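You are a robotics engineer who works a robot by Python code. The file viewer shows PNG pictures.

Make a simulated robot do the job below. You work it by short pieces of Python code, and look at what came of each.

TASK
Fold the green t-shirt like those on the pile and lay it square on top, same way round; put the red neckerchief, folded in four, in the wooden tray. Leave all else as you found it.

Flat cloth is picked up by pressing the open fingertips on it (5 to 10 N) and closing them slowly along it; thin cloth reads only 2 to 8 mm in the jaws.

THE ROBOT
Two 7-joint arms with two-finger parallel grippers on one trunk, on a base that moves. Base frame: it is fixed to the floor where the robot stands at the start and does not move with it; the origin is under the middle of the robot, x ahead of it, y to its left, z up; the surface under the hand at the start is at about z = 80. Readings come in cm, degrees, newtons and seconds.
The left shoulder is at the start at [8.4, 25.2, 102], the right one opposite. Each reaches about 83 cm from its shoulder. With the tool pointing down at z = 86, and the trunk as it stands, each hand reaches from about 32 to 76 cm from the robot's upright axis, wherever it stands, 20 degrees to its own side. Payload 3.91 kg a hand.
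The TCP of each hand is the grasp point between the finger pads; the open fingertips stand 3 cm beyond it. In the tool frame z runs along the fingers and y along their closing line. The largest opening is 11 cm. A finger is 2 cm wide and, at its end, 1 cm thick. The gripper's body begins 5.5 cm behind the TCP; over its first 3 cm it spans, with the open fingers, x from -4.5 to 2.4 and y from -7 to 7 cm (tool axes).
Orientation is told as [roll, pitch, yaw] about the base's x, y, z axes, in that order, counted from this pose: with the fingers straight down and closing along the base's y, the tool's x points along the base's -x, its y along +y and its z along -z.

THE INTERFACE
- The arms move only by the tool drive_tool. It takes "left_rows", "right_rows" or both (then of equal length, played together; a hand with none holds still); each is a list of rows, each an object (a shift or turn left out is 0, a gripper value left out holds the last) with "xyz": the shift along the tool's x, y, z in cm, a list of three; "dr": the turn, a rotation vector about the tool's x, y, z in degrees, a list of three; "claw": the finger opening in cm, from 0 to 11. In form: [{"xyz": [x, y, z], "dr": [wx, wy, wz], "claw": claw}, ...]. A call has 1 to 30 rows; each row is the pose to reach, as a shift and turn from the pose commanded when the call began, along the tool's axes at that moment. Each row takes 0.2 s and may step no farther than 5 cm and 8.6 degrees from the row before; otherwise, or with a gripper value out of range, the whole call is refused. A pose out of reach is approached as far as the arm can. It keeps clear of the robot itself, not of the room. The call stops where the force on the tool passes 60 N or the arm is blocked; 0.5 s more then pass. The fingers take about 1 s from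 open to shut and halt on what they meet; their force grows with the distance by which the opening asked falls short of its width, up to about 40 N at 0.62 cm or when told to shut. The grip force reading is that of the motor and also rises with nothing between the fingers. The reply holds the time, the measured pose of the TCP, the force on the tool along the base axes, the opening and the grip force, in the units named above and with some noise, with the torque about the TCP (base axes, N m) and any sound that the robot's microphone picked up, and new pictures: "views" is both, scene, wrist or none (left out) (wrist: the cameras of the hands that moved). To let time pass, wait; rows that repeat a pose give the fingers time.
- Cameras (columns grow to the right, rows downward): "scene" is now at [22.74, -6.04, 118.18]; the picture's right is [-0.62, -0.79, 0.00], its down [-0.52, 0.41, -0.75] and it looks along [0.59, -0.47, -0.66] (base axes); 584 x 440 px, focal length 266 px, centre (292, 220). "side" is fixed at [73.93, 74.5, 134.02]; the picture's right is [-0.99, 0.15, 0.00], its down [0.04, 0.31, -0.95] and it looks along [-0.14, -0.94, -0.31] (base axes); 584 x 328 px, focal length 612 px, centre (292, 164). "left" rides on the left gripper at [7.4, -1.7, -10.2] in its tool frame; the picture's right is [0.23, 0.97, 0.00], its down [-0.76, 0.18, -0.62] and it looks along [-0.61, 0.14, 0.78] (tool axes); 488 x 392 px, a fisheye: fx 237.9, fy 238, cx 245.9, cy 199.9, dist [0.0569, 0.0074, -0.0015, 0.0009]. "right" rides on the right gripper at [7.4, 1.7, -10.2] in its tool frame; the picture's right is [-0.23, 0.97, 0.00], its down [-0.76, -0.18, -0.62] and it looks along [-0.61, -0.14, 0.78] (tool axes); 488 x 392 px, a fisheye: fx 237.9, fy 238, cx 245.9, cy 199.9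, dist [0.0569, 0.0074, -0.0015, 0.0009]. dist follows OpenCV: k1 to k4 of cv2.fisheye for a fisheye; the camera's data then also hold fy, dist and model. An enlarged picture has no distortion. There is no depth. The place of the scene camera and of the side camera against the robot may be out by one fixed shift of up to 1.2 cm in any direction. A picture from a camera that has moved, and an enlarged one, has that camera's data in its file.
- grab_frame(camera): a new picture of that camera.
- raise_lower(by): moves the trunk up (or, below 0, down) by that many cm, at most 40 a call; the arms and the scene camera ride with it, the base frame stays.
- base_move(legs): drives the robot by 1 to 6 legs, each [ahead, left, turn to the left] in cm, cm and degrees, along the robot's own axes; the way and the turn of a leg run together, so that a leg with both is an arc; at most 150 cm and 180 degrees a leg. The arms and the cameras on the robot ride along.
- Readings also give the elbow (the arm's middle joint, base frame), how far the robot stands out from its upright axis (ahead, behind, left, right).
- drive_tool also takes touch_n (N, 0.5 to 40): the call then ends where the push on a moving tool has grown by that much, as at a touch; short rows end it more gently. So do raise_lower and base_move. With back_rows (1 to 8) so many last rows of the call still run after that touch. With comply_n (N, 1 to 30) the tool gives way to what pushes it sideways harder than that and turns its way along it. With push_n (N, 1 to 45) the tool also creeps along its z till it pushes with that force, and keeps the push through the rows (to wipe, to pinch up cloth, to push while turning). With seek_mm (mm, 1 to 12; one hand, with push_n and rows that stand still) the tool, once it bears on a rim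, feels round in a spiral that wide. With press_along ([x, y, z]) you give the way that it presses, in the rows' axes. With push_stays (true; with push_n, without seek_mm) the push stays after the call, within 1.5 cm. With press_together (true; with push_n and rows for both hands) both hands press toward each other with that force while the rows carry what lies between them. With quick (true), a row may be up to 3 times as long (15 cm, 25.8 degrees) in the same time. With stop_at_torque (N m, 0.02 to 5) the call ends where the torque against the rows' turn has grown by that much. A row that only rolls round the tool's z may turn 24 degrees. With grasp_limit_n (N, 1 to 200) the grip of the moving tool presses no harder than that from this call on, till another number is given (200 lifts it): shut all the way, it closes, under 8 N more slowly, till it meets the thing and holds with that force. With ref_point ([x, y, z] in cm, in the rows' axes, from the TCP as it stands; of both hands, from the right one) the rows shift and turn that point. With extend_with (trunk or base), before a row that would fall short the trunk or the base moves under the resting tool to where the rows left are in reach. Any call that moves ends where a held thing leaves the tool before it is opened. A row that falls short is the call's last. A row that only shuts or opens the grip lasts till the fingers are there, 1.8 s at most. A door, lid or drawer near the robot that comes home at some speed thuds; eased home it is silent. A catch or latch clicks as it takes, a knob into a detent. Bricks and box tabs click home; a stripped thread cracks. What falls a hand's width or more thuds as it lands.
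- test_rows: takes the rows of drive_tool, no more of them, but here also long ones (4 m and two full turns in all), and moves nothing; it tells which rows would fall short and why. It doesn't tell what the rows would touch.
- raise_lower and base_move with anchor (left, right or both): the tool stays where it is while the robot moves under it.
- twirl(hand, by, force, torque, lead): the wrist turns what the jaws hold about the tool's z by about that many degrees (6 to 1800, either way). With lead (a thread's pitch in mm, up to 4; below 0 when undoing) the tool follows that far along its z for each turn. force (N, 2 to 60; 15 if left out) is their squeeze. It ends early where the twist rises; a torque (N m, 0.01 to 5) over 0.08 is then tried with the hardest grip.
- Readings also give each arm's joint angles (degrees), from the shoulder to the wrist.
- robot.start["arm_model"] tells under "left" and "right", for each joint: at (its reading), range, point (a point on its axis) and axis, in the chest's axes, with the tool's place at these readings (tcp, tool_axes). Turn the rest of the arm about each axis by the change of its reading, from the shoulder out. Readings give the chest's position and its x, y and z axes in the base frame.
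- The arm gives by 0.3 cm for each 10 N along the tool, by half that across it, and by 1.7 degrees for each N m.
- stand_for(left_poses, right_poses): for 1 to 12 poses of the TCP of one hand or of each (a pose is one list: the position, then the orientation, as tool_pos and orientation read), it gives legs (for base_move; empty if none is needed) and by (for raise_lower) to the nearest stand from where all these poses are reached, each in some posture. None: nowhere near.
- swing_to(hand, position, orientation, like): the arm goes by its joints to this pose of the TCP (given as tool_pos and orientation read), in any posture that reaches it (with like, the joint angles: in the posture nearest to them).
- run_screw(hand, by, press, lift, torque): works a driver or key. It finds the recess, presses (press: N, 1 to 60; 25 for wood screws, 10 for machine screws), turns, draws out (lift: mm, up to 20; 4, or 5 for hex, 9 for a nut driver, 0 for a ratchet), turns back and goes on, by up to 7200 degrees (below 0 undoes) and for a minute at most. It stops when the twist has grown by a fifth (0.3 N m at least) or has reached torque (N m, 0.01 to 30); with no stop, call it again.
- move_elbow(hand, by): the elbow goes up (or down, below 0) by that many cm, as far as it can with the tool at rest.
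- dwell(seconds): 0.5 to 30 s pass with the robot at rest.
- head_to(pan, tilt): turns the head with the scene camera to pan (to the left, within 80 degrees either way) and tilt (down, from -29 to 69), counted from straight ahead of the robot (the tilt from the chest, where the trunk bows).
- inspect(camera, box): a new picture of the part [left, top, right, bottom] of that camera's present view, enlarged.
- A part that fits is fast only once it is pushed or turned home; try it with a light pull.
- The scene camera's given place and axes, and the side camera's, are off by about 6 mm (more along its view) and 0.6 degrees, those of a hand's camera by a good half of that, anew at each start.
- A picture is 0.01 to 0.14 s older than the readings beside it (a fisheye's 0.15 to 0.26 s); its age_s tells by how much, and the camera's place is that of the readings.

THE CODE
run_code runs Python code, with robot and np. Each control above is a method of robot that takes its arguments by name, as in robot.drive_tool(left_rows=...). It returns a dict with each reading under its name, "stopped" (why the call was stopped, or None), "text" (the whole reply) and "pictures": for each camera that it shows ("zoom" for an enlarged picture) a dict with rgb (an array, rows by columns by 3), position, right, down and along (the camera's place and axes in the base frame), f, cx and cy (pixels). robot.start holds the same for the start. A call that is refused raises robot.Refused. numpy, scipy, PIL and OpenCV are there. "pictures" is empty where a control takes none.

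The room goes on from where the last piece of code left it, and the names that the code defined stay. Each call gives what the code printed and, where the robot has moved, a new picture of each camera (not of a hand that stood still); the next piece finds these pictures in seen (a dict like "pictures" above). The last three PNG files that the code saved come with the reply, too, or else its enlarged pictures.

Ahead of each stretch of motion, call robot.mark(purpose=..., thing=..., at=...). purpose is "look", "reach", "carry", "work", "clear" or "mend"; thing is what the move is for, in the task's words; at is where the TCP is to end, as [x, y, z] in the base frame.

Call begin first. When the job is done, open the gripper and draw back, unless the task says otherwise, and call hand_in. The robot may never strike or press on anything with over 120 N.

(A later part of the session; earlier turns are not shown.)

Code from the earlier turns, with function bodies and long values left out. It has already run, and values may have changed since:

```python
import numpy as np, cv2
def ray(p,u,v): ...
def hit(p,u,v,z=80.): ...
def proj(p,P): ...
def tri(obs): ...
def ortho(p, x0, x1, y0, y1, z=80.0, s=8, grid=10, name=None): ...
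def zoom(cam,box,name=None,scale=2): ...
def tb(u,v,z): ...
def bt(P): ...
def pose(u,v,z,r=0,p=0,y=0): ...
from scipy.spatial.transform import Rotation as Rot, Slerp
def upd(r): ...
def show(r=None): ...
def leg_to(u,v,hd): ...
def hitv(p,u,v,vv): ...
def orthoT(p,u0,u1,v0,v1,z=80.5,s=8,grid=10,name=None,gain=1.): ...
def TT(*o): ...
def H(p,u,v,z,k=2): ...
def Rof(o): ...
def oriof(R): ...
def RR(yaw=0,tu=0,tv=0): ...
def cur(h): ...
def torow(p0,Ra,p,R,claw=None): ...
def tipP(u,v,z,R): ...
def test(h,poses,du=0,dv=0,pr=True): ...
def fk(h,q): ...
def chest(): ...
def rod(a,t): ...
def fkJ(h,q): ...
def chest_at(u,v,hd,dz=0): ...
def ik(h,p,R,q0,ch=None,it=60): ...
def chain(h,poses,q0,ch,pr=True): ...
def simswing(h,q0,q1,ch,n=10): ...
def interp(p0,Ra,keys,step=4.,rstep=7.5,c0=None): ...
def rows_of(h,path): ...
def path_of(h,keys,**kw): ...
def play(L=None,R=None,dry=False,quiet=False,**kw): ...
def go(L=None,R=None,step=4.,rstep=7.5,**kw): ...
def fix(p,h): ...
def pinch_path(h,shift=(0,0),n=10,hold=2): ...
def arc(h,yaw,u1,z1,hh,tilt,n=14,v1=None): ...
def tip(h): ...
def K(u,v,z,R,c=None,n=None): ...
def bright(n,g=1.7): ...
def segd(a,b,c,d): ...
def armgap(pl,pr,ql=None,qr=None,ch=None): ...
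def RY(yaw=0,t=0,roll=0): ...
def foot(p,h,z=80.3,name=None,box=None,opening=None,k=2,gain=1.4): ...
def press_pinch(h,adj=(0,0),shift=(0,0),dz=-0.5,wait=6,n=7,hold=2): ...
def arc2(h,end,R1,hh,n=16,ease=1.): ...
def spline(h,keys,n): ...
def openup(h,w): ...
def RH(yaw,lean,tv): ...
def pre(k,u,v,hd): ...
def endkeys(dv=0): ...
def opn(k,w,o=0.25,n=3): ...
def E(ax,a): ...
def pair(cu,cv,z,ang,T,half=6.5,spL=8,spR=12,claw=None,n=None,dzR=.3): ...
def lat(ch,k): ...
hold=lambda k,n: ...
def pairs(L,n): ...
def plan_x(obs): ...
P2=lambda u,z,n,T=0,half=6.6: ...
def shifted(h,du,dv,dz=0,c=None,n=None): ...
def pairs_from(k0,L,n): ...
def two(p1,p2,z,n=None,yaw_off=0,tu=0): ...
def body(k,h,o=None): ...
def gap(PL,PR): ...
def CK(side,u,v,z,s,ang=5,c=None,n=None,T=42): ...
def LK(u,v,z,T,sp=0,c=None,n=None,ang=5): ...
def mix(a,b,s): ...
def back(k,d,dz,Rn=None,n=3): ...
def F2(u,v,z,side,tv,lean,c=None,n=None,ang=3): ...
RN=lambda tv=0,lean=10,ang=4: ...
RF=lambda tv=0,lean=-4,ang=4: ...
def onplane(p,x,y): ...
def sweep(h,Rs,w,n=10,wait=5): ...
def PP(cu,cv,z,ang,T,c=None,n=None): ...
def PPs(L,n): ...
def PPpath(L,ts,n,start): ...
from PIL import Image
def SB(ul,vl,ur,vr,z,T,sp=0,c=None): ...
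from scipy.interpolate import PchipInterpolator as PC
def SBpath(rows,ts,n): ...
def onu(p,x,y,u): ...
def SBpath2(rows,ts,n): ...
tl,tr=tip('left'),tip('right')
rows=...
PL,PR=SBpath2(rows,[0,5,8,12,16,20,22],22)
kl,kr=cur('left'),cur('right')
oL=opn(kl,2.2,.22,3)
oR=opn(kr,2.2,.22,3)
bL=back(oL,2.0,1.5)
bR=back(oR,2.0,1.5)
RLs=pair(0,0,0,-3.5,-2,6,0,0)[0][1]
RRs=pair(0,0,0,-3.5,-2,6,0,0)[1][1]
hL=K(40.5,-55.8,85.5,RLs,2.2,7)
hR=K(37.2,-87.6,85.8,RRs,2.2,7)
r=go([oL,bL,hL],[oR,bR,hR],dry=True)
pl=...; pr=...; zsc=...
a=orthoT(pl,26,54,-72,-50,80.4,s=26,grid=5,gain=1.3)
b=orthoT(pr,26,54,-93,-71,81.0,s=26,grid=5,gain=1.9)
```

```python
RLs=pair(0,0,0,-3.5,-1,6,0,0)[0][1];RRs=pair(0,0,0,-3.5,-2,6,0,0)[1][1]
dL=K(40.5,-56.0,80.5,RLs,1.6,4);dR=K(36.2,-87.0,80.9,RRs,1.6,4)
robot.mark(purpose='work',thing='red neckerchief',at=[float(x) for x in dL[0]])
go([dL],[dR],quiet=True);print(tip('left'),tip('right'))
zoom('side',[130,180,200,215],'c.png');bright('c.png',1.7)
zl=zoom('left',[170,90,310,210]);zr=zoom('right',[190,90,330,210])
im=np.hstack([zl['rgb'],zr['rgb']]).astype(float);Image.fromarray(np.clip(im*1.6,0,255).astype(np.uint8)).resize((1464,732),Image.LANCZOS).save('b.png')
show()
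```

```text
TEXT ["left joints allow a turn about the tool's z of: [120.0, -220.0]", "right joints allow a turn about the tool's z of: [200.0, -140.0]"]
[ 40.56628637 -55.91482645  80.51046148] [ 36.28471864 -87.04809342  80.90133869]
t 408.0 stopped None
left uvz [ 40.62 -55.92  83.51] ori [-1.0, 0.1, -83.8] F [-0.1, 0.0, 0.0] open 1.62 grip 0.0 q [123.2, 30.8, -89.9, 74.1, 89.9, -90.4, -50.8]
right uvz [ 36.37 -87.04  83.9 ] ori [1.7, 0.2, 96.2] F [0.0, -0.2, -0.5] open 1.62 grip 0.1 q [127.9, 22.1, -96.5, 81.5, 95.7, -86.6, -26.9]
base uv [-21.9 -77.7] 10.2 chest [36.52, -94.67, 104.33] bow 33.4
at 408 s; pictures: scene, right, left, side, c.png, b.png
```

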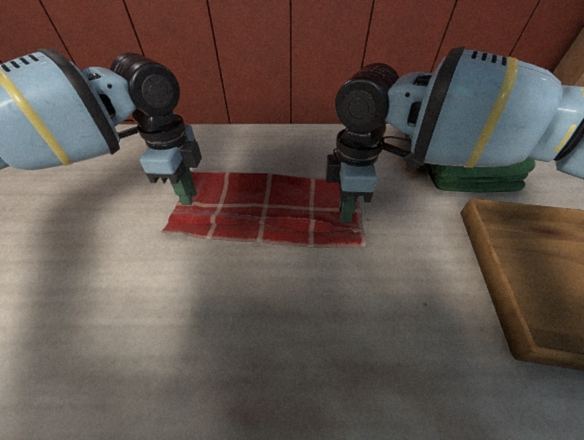

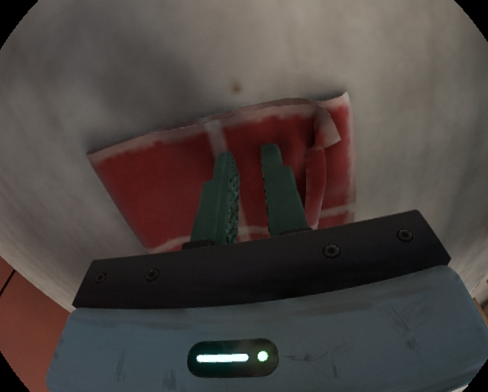

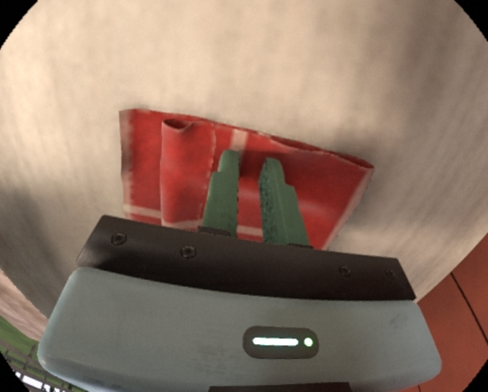

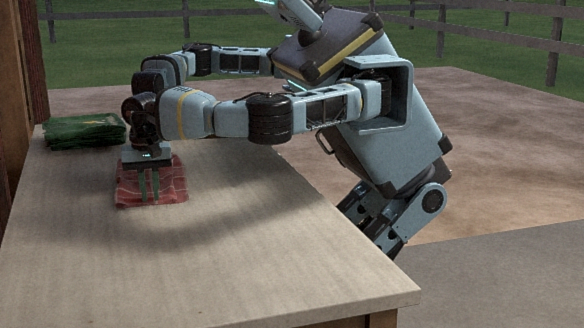

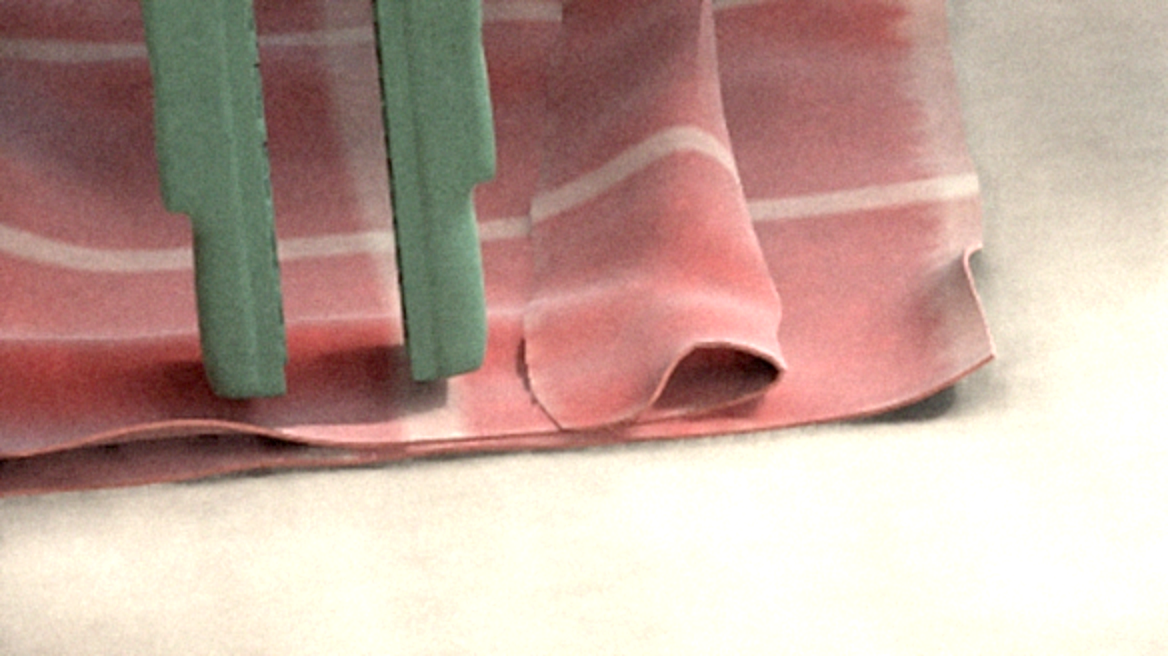

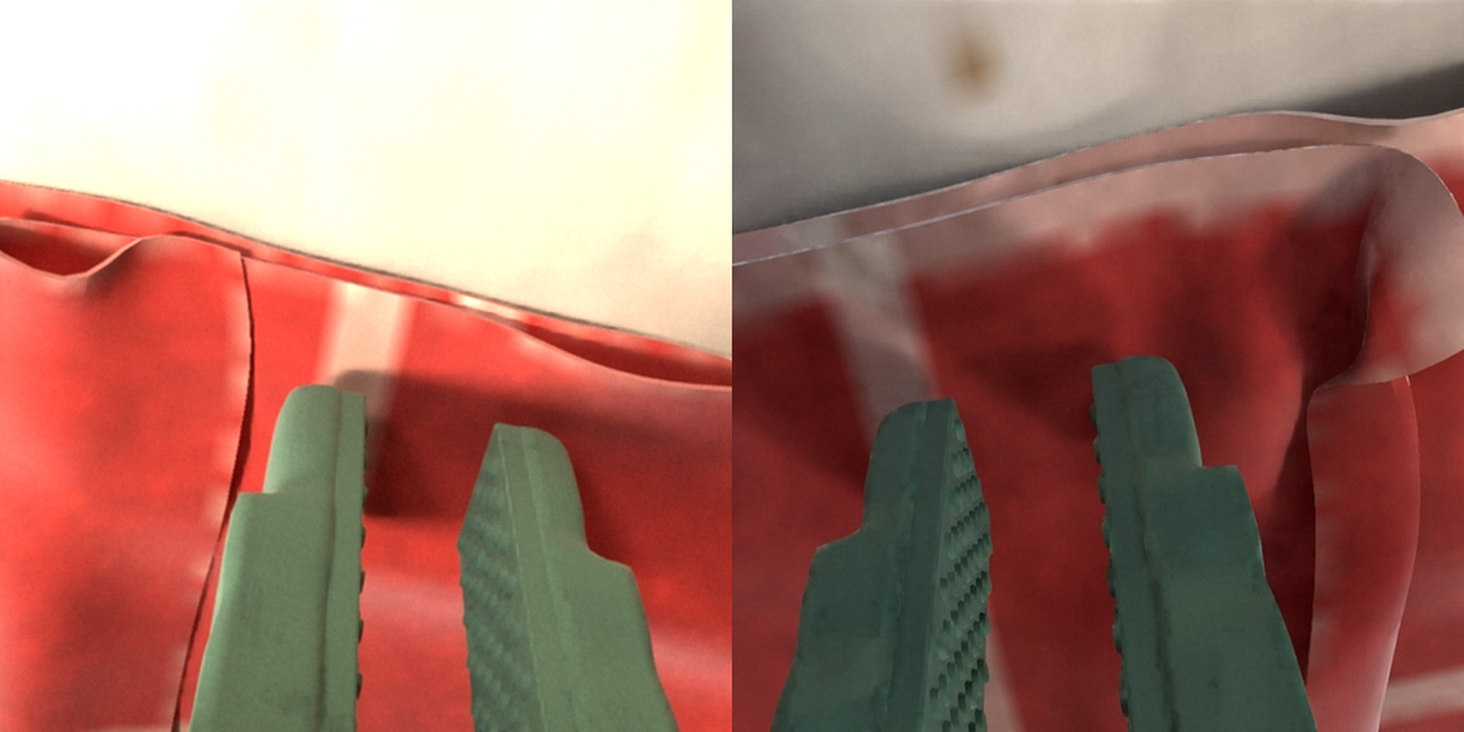

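```python
sL=sweep('left',RLs,10.5,n=11,wait=4);sR=sweep('right',RRs,8.5,n=11,wait=4)
robot.mark(purpose='work',thing='red neckerchief',at=[float(x) for x in sL[-1][0]])
go(sL,sR,push_n=5)
zsc=zoom('scene',[150,150,390,270],'a.png');bright('a.png',2.0)
zoom('side',[105,150,205,215],'c.png');bright('c.png',1.7)
```

```text
left [-1.    0.06  0.02]
right [-1.    0.06  0.03]
t 411.3 stopped None
left uvz [ 36.28 -55.69  83.08] ori [-0.1, 0.2, -83.6] F [1.3, 0.1, 4.7] open 10.56 grip 0.6 q [122.1, 37.4, -89.1, 88.3, 88.5, -89.9, -42.9]
right uvz [ 32.95 -86.85  83.54] ori [1.4, -0.5, 96.3] F [1.2, 0.4, 4.1] open 8.48 grip 0.6 q [127.3, 25.6, -95.8, 91.3, 94.4, -85.6, -20.6]
base uv [-21.9 -77.7] 10.2 chest [36.47, -94.68, 104.34] bow 33.3
TEXT ["left joints allow a turn about the tool's z of: [120.0, -210.0]", "right joints allow a turn about the tool's z of: [190.0, -150.0]"]
at 411 s; pictures: scene, right, left, side, a.png, c.png
```

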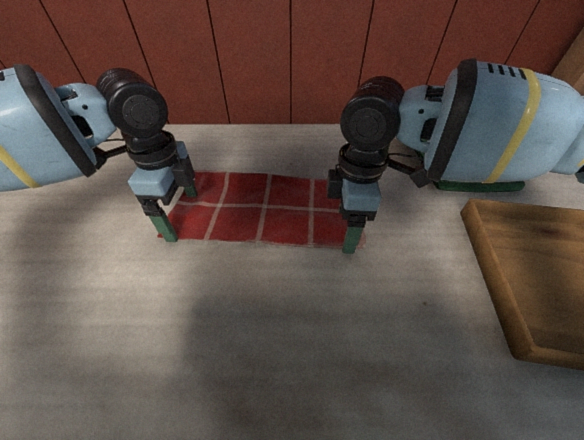

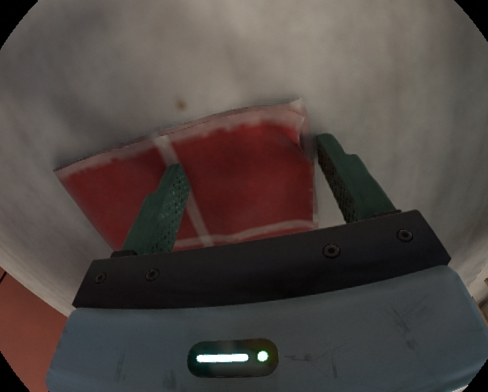

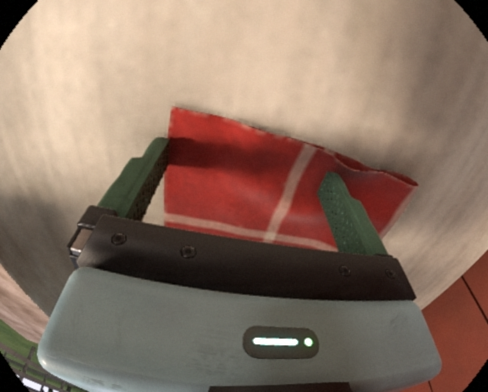

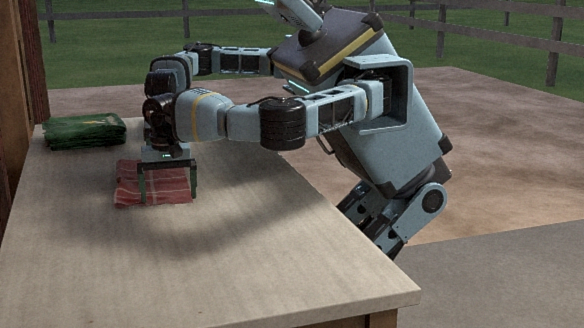

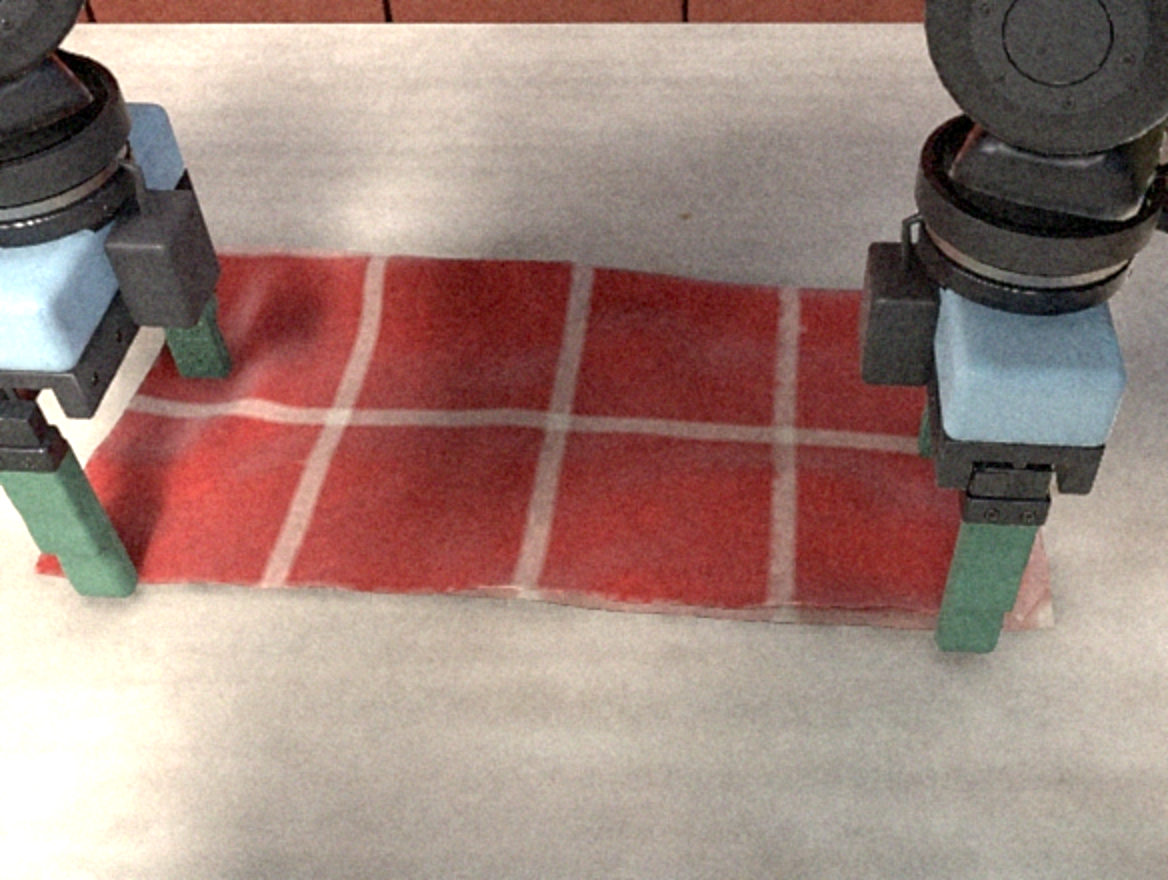

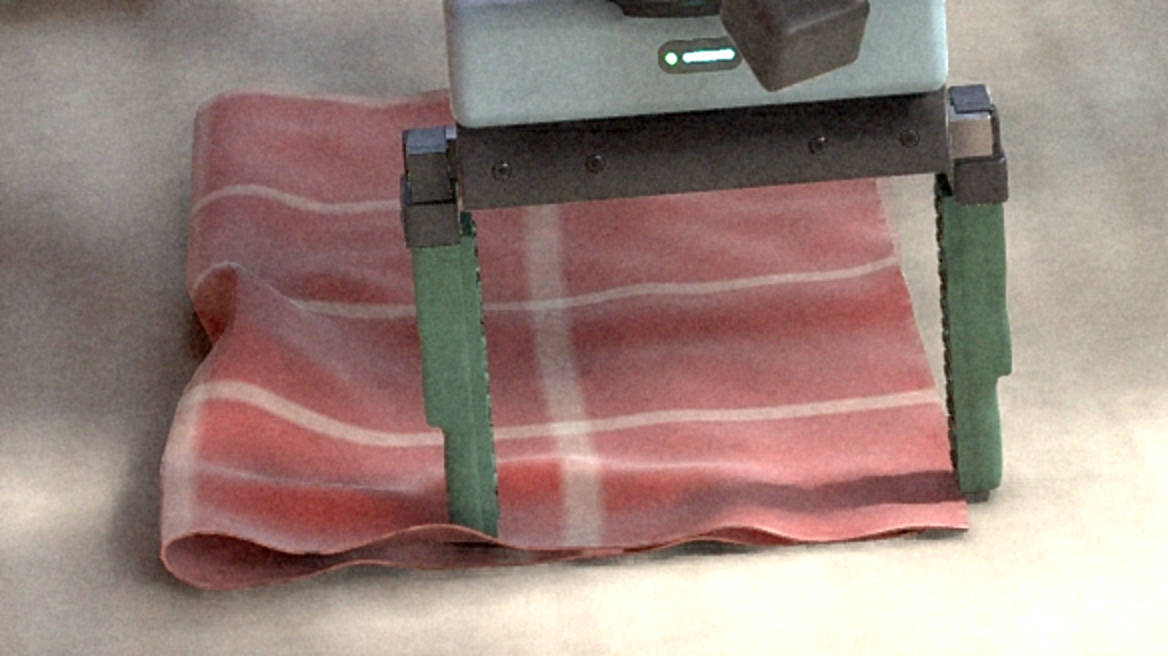

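```python
pr=fix(robot.grab_frame(camera='right')['pictures']['right'],'right')
zr=zoom('right',[40,70,330,220],'b.png');bright('b.png',1.9)
b=orthoT(pr,26,50,-95,-78,80.55,s=40,grid=2,gain=1.9,name='a.png')
kL,kR=pair(37.9,-89,80.2,-94.4,0,6.1,6,10)
qL0=[125,25,-85,80,90,-90,-120];qR0=[130,25,-95,95,95,-85,60]
for bu,bv in[(-21.9,-77.7),(-22,-86),(-18,-86),(-18,-90),(-14,-88),(-14,-92),(-18,-94)]:
    print(bu,bv,end=' ');armgap(kL,kR,qL0,qR0,ch=chest_at(bu,bv,10.2))
print(gap([kL[:2]+(3.3,)],[kR[:2]+(3.3,)]))
```

```text
-21.9 -77.7 err 7.4 0.0 [ 123.  -21.  -90.   15.   91.  -87. -144.] [129.  31. -97. 106.  83. -82.  80.] fore-fore 13.1 foreL-handR 13.1 handL-foreR 16.5 hand-hand 13.0
-22 -86 err 1.8 0.0 [ 123.  -21.  -90.   11.   92.  -91. -153.] [129.  18. -98.  97.  84. -82.  85.] fore-fore 7.1 foreL-handR 7.1 handL-foreR 16.2 hand-hand 13.0
-18 -86 err 0.0 0.0 [ 124.  -13.  -95.   32.   98.  -92. -140.] [130.  19. -99. 106.  84. -82.  92.] fore-fore 10.3 foreL-handR 10.3 handL-foreR 18.2 hand-hand 13.0
-18 -90 err 0.0 0.0 [ 126.   -4.  -98.   45.  102.  -90. -137.] [130.  12. -99. 100.  85. -82.  94.] fore-fore 11.2 foreL-handR 11.2 handL-foreR 18.2 hand-hand 13.0
-14 -88 err 0.0 0.0 [ 128.   -0.  -99.   59.  103.  -88. -127.] [131.  16. -99. 111.  84. -83. 100.] fore-fore 13.7 foreL-handR 13.6 handL-foreR 18.2 hand-hand 13.0
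-14 -92 err 0.0 0.0 [ 128.    6. -100.   66.  102.  -87. -127.] [131.   9. -99. 105.  85. -83. 101.] fore-fore 13.7 foreL-handR 13.7 handL-foreR 18.2 hand-hand 13.0
-18 -94 err 0.0 0.0 [ 127.    4.  -99.   53.  102.  -89. -136.] [130.   5. -98.  94.  85. -82.  94.] fore-fore 11.4 foreL-handR 11.4 handL-foreR 18.2 hand-hand 13.0
[2.6]
at 411 s; pictures: b.png, a.png
```

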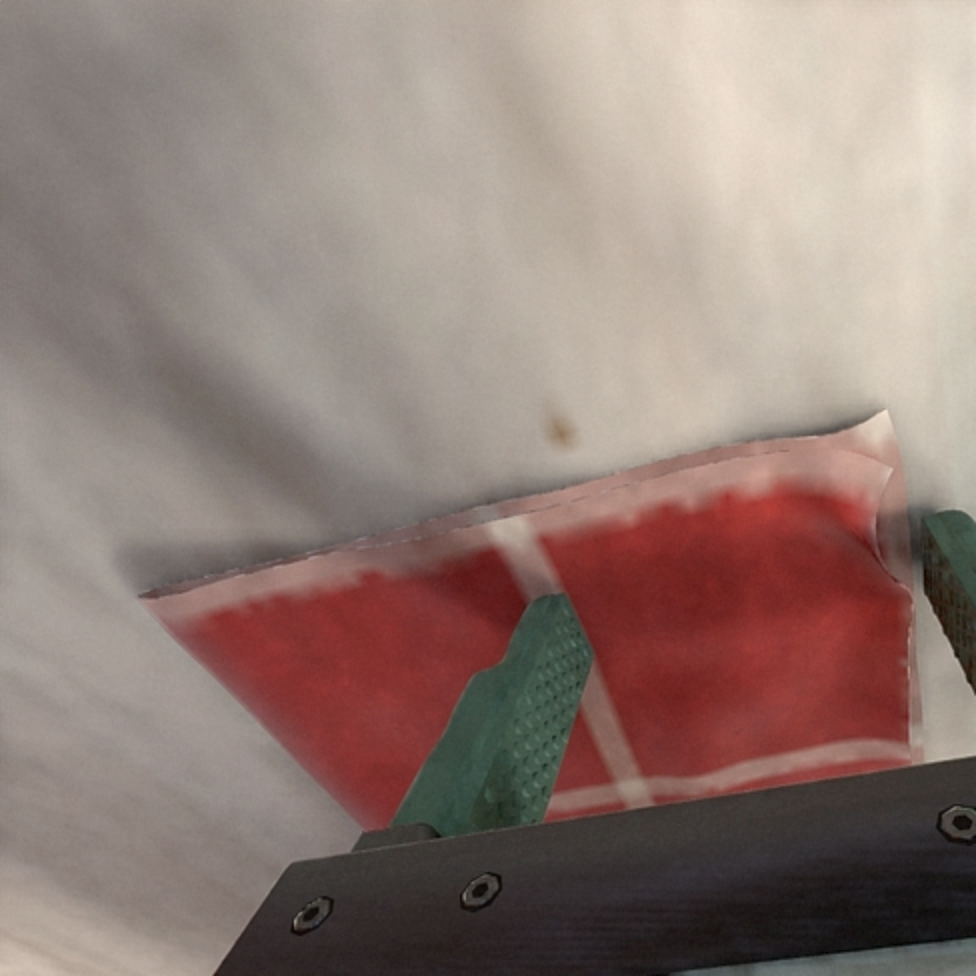

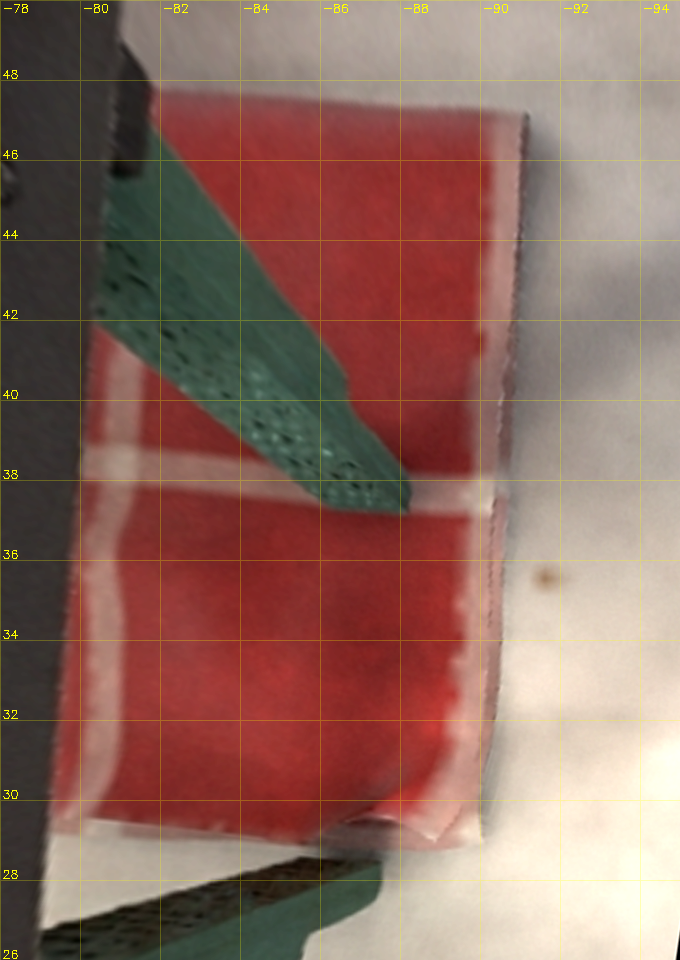

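```python
ANG=-94.0
RLf=pair(0,0,0,ANG,0,6,6,10)[0][1];RRn=pair(0,0,0,ANG,0,6,6,10)[1][1]
B1=(-14.5,-90,10.2)
hL=K(43.9,-89.6,85,RLf,3.3);hR=K(31.2,-88.8,85.3,RRn,3.3)
qL,qR=pre(hL,*B1),pre(hR,*B1)
tl,tr=tip('left'),tip('right');RL=cur('left')[1];Rr=cur('right')[1]
def mid(Ra,Rb,t): return Slerp([0,1],Rot.from_matrix([Ra,Rb]))(t).as_matrix()
kL=[K(tl[0],tl[1],82.5,RL,10.5),K(37,-62,86,mid(RL,qL[1],.45),6.5),K(37.5,-70,86,mid(RL,qL[1],.9),4),qL]
kR=[K(tr[0],tr[1],82.8,Rr,8.5),K(28,-85,86.3,mid(Rr,qR[1],.45),5.5),K(24.3,-80,86.3,mid(Rr,qR[1],.9),3.8),qR]
PL=spline('left',kL,17);PR=spline('right',kR,17)
print(gap(PL,PR));r=play(PL,PR,dry=True)
print(leg_to(*B1))
```

```text
[18.4, 18.1, 17.3, 16.2, 15.0, 13.9, 12.8, 12.0, 11.3, 10.6, 9.5, 8.4, 7.4, 6.3, 5.5, 3.3, 3.1]
17 rows: every row is in reach
[7.341869907838913, -12.341592717368414, 0.0]
at 411 s; pictures: scene, side
```

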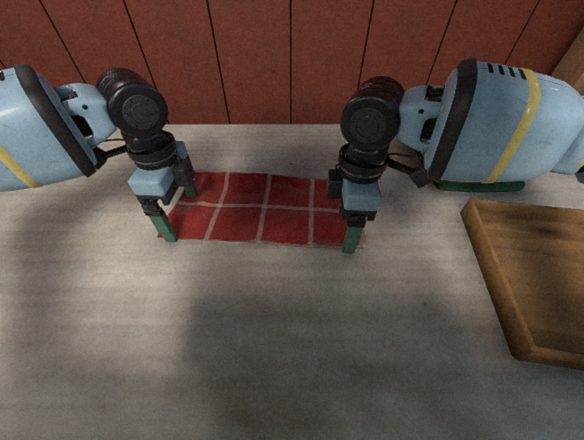

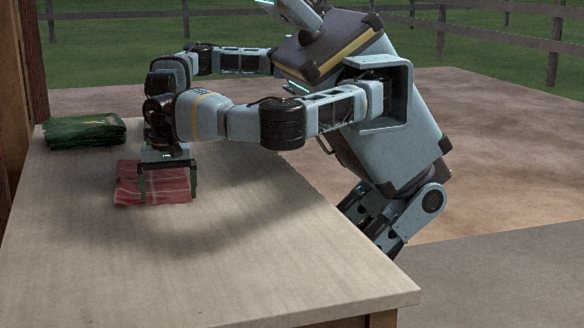

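```python
robot.mark(purpose='reach',thing='red neckerchief',at=[float(x) for x in hR[0]])
r=play(PL,PR,quiet=True)
print(r['stopped'])
if r['stopped'] is None:
    r=upd(robot.base_move(legs=[leg_to(*B1)]));show(r)
    pl=fix(robot.grab_frame(camera='left')['pictures']['left'],'left'); pr=fix(robot.grab_frame(camera='right')['pictures']['right'],'right')
    foot(pl,'left',80.2,'a.png',gain=1.6);foot(pr,'right',80.55,'b.png',gain=1.7)
    print(tip('left'),tip('right'))
```

```text
TEXT ["left joints allow a turn about the tool's z of: [40.0, -300.0]", "right joints allow a turn about the tool's z of: [70.0, -270.0]"]
None
t 417.3 stopped None
left uvz [ 44.04 -89.24  87.82] ori [0.1, -6.6, -174.3] F [0.0, -0.1, 0.2] open 3.25 grip 0.1 q [125.5, 2.4, -85.0, 60.3, 94.1, -99.0, -126.1]
right uvz [ 30.61 -88.33  88.12] ori [-0.2, -9.2, 5.8] F [-0.6, -0.2, -0.2] open 3.28 grip 0.0 q [136.8, 13.1, -96.2, 107.8, 91.8, -84.7, 98.8]
base uv [-13.9 -89.7] 10.5 chest [45.84, -105.12, 104.08] bow 33.5
[ 43.69989691 -89.21793207  84.83988624] [ 31.09265091 -88.3741732   85.15860925]
at 417 s; pictures: scene, right, left, side, a.png, b.png
```

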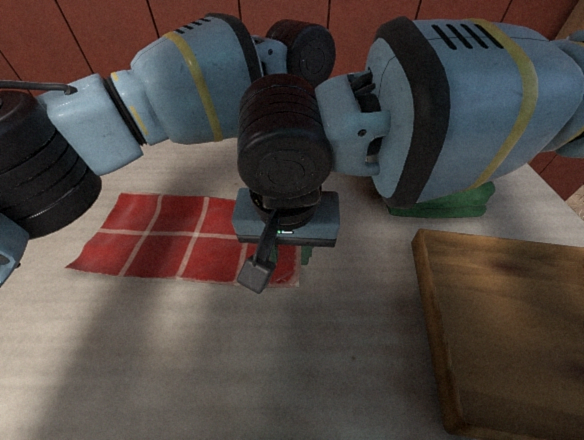

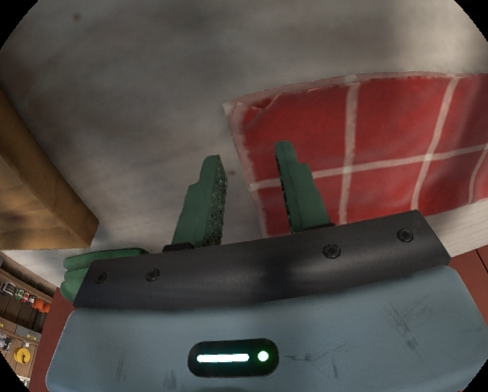

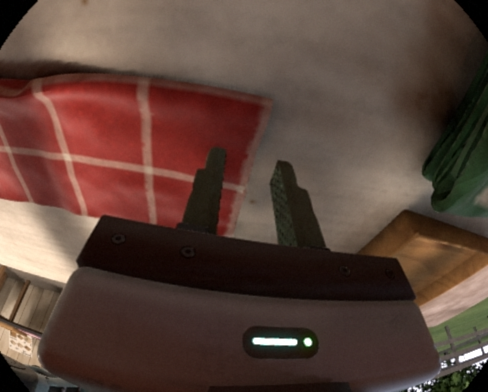

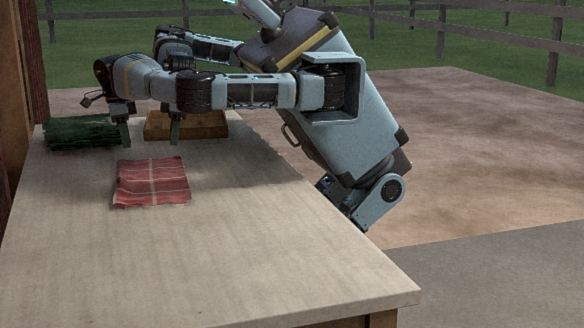

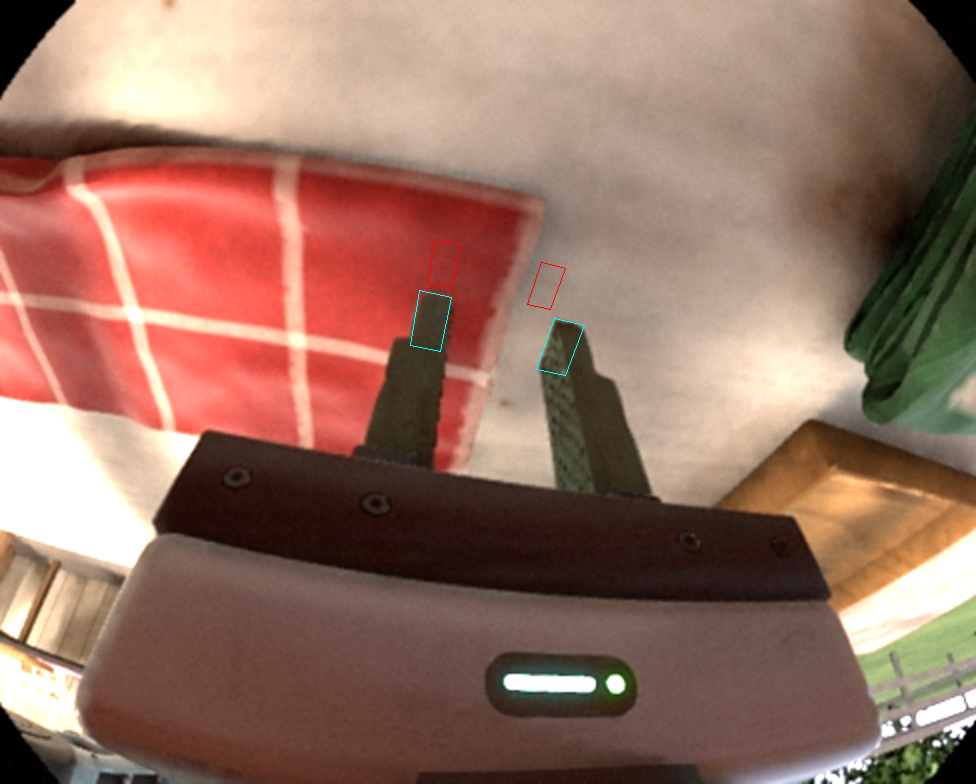

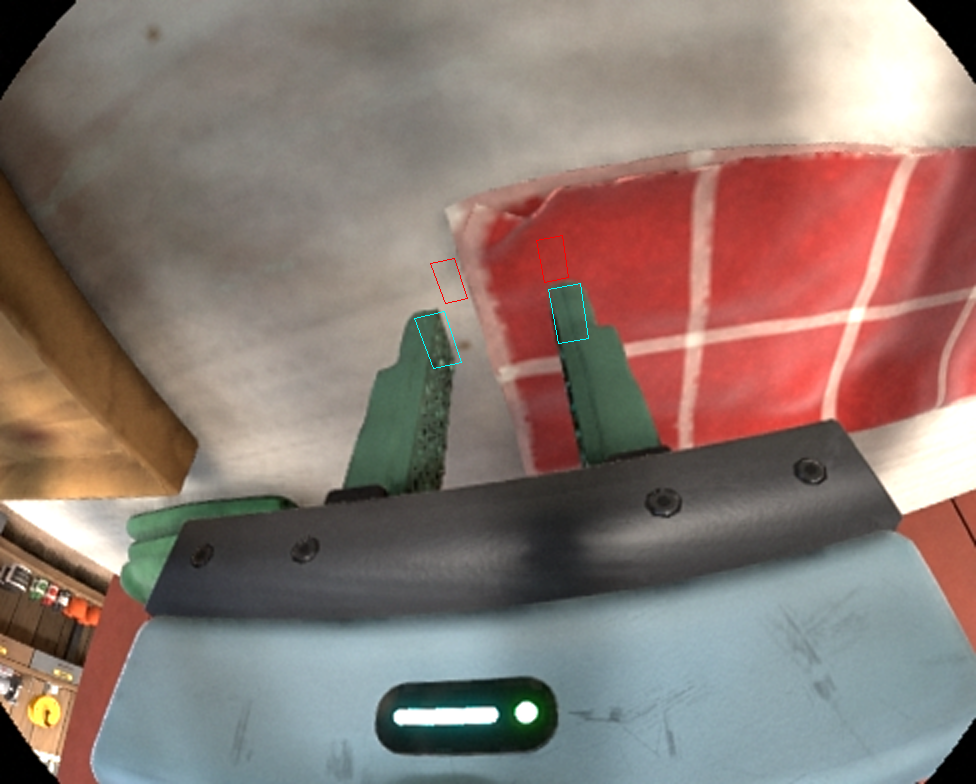

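```python
show()
zl=fix(zoom('left',[195,80,305,200]),'left');zr=fix(zoom('right',[200,75,310,200]),'right')
a=orthoT(zl,38,50,-93,-84,80.2,s=64,grid=1,gain=1.9);b=orthoT(zr,26,38,-93,-84,80.55,s=64,grid=1,gain=1.9)
Image.fromarray(np.hstack([a,b])).save('a.png')
im=np.hstack([zl['rgb'],zr['rgb']]).astype(float);Image.fromarray(np.clip(im*1.8,0,255).astype(np.uint8)).resize((1464,732),Image.LANCZOS).save('b.png')
```

```text
t 417.3 stopped None
left uvz [ 44.04 -89.24  87.82] ori [0.1, -6.6, -174.3] F [0.0, -0.1, 0.2] open 3.25 grip 0.1 q [125.5, 2.4, -85.0, 60.3, 94.1, -99.0, -126.1]
right uvz [ 30.61 -88.33  88.12] ori [-0.2, -9.2, 5.8] F [-0.6, -0.2, -0.2] open 3.28 grip 0.0 q [136.8, 13.1, -96.2, 107.8, 91.8, -84.7, 98.8]
base uv [-13.9 -89.7] 10.5 chest [45.84, -105.12, 104.08] bow 33.5
at 417 s; pictures: a.png, b.png
```

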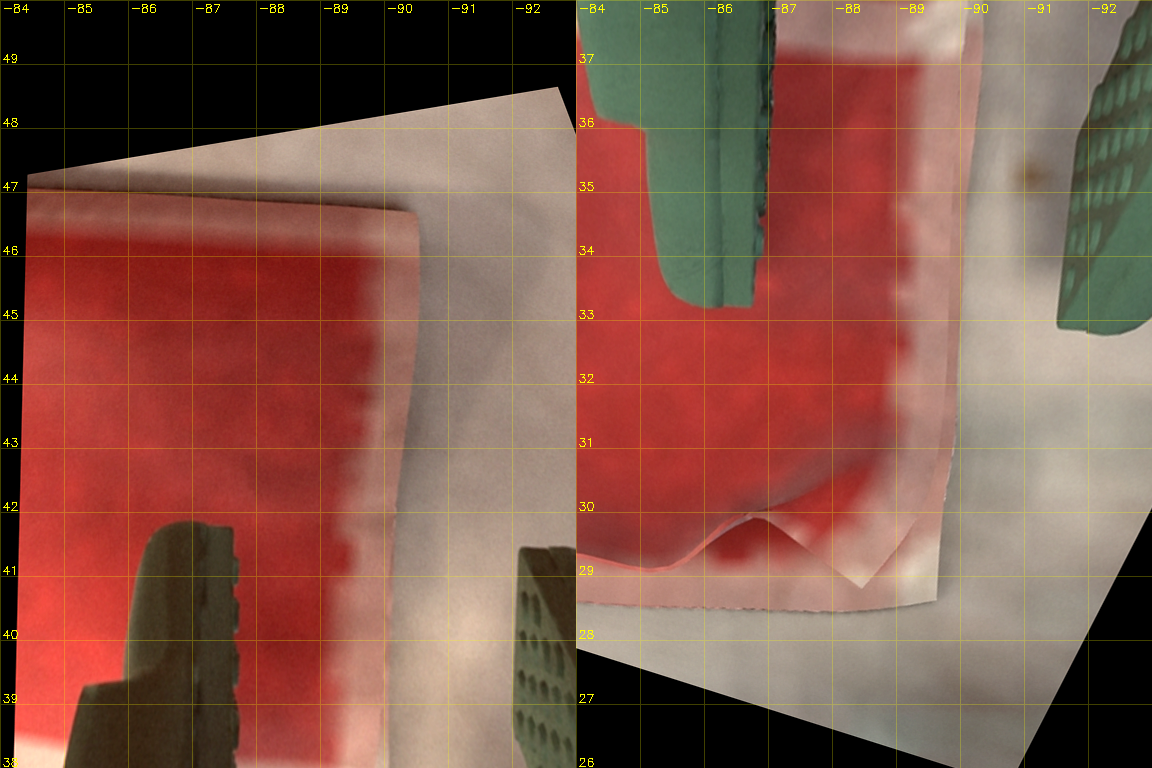

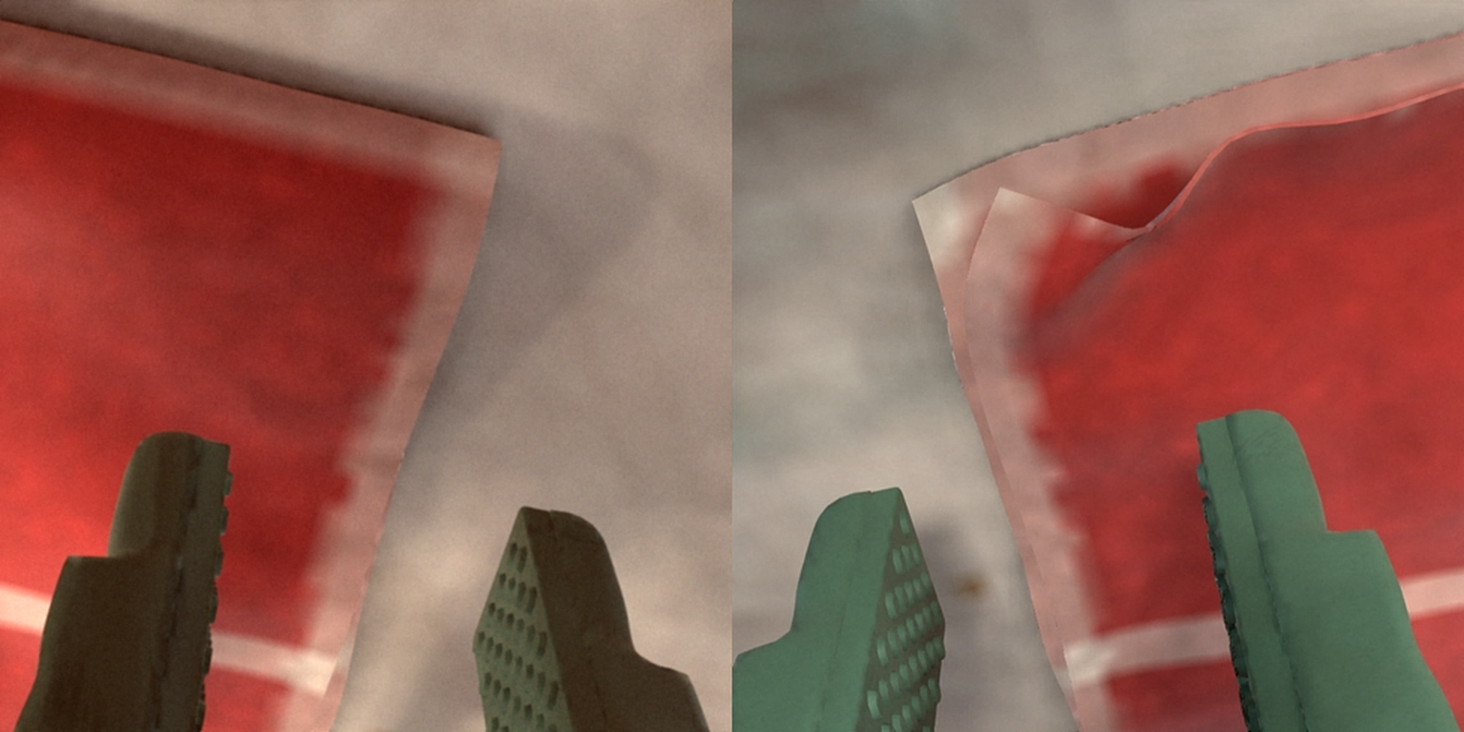

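```python
RLp=pair(0,0,0,ANG,-1.8,6,6,10)[0][1];RRp=pair(0,0,0,ANG,-1.5,6,6,10)[1][1]
dL=K(43.4,-88.5,80.6,RLp,4.0,5);dR=K(30.4,-87.3,81.1,RRp,4.0,5)
print(gap([dL[:3]],[dR[:3]]))
r=go([dL],[dR],dry=True)
if 'every row' in r['text']:
    robot.mark(purpose='reach',thing='red neckerchief',at=[float(x) for x in dR[0]])
    r=go([dL],[dR]);print(tip('left'),tip('right'));print({k:v for k,v in r.items() if 'torque' in k})
    zl=fix(zoom('left',[180,100,320,220]),'left');zr=fix(zoom('right',[185,95,325,215]),'right')
    Image.fromarray(np.hstack([cv2.resize(foot(zl,'left',80.15,gain=2.0),(732,732),interpolation=cv2.INTER_AREA),cv2.resize(foot(zr,'right',80.5,gain=1.9),(732,732),interpolation=cv2.INTER_AREA)])).save('b.png')
    zoom('side',[110,135,200,175],'c.png');bright('c.png',1.9)
```

```text
[3.5]
5 rows: every row is in reach
t 418.7 stopped None
left uvz [ 43.8  -88.73  83.53] ori [-1.5, -6.3, -174.2] F [0.0, -0.3, 0.2] open 3.86 grip 0.1 q [121.8, 3.6, -86.8, 62.9, 90.8, -96.5, -125.1]
right uvz [ 29.93 -87.39  84.02] ori [1.6, -9.9, 5.4] F [-0.2, -0.1, -0.1] open 3.89 grip 0.1 q [132.7, 12.0, -98.9, 109.4, 85.6, -81.1, 102.6]
base uv [-13.9 -89.7] 10.5 chest [45.94, -105.24, 104.05] bow 33.5
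TEXT ["left joints allow a turn about the tool's z of: [40.0, -300.0]", "right joints allow a turn about the tool's z of: [70.0, -270.0]"]
[ 43.47346936 -88.6270044   80.54913895] [ 30.45359124 -87.34796547  81.06582426]
{}
at 419 s; pictures: scene, right, left, side, b.png, c.png
```

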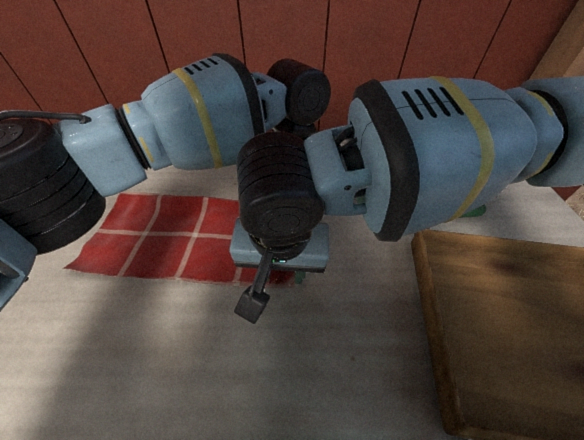

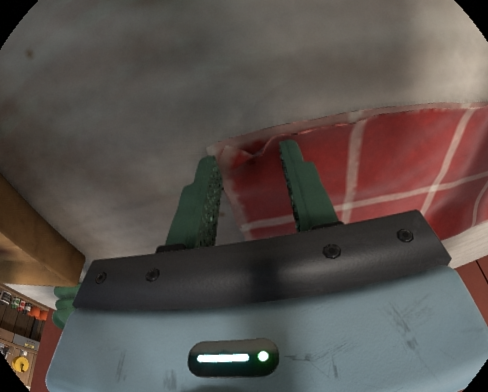

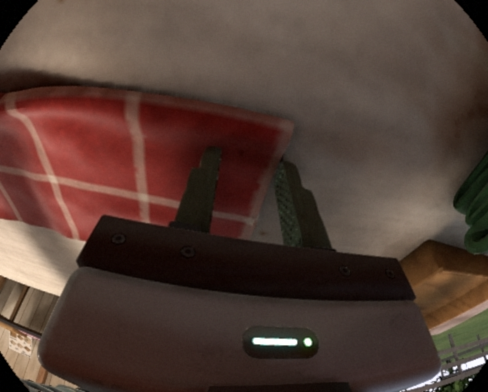

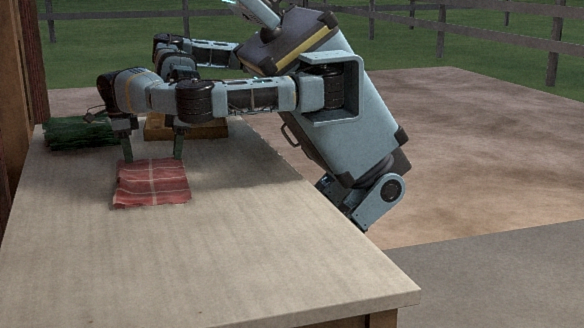

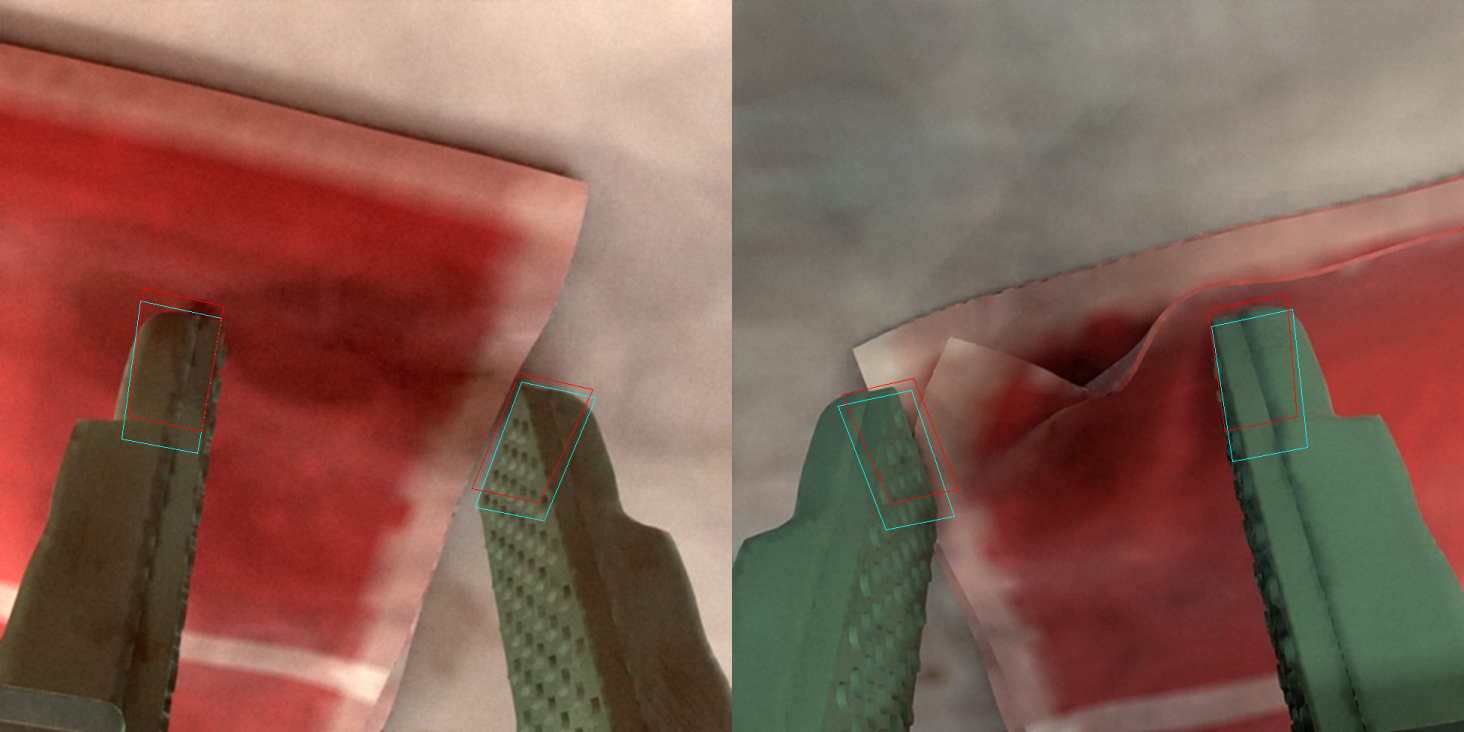

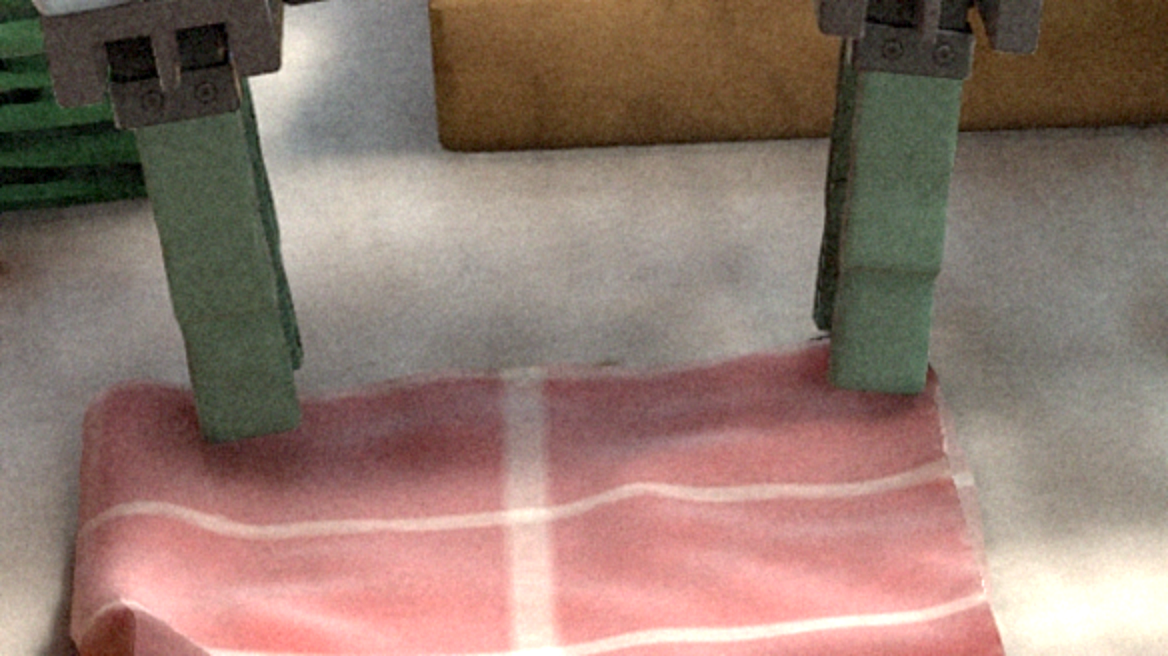

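```python
print([k for k in r.keys()])
def tq(r):
    for l in r['text'].split('\n'):
        if 'orque' in l: print(l[:300])
tq(r);r0=r
pL,RL=cur('left');pR,Rr=cur('right')
PL=[(pL+np.array([0,0,-.3]),RL,None)]*4;PR=[(pR+np.array([0,0,-.35]),Rr,None)]*4
robot.mark(purpose='work',thing='red neckerchief',at=[float(x) for x in PR[-1][0]])
r=play(PL,PR,push_n=9);tq(r);print(tip('left'),tip('right'))
zl=fix(zoom('left',[180,100,320,220]),'left');zr=fix(zoom('right',[185,95,325,215]),'right')
im=np.hstack([zl['rgb'],zr['rgb']]).astype(float);Image.fromarray(np.clip(im*2,0,255).astype(np.uint8)).resize((1464,732),Image.LANCZOS).save('b.png')
```

```text
['stopped', 'text', 'time', 'left_tool_pos', 'left_orientation', 'left_force', 'left_moment', 'left_opening', 'left_grip_force', 'left_joint angles', 'left_elbow', 'right_tool_pos', 'right_orientation', 'right_force', 'right_moment', 'right_opening', 'right_grip_force', 'right_joint angles', 'right_elbow', "left joints allow a turn about the tool's z of", "right joints allow a turn about the tool's z of", 'trunk travel left (down, up)', 'robot x, y, heading', 'stands out', 'chest position', 'chest axes', 'head pan, tilt', 'pictures']
t 419.7 stopped None
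left uvz [ 43.74 -88.75  83.11] ori [-1.5, -5.7, -174.2] F [-0.3, -0.6, 10.1] open 3.86 grip 0.4 q [121.3, 3.8, -86.9, 63.4, 90.0, -95.8, -124.8]
right uvz [ 29.95 -87.41  83.52] ori [1.4, -9.9, 5.5] F [-0.7, -1.0, 8.3] open 3.89 grip 0.2 q [132.2, 11.7, -99.3, 109.0, 85.0, -81.0, 102.5]
base uv [-13.9 -89.7] 10.5 chest [45.83, -105.29, 104.08] bow 33.4
TEXT ["left joints allow a turn about the tool's z of: [40.0, -290.0]", "right joints allow a turn about the tool's z of: [70.0, -270.0]"]
[ 43.45029016 -88.65027535  80.12585623] [ 30.47082162 -87.37072778  80.56555422]
at 420 s; pictures: scene, right, left, side, b.png
```

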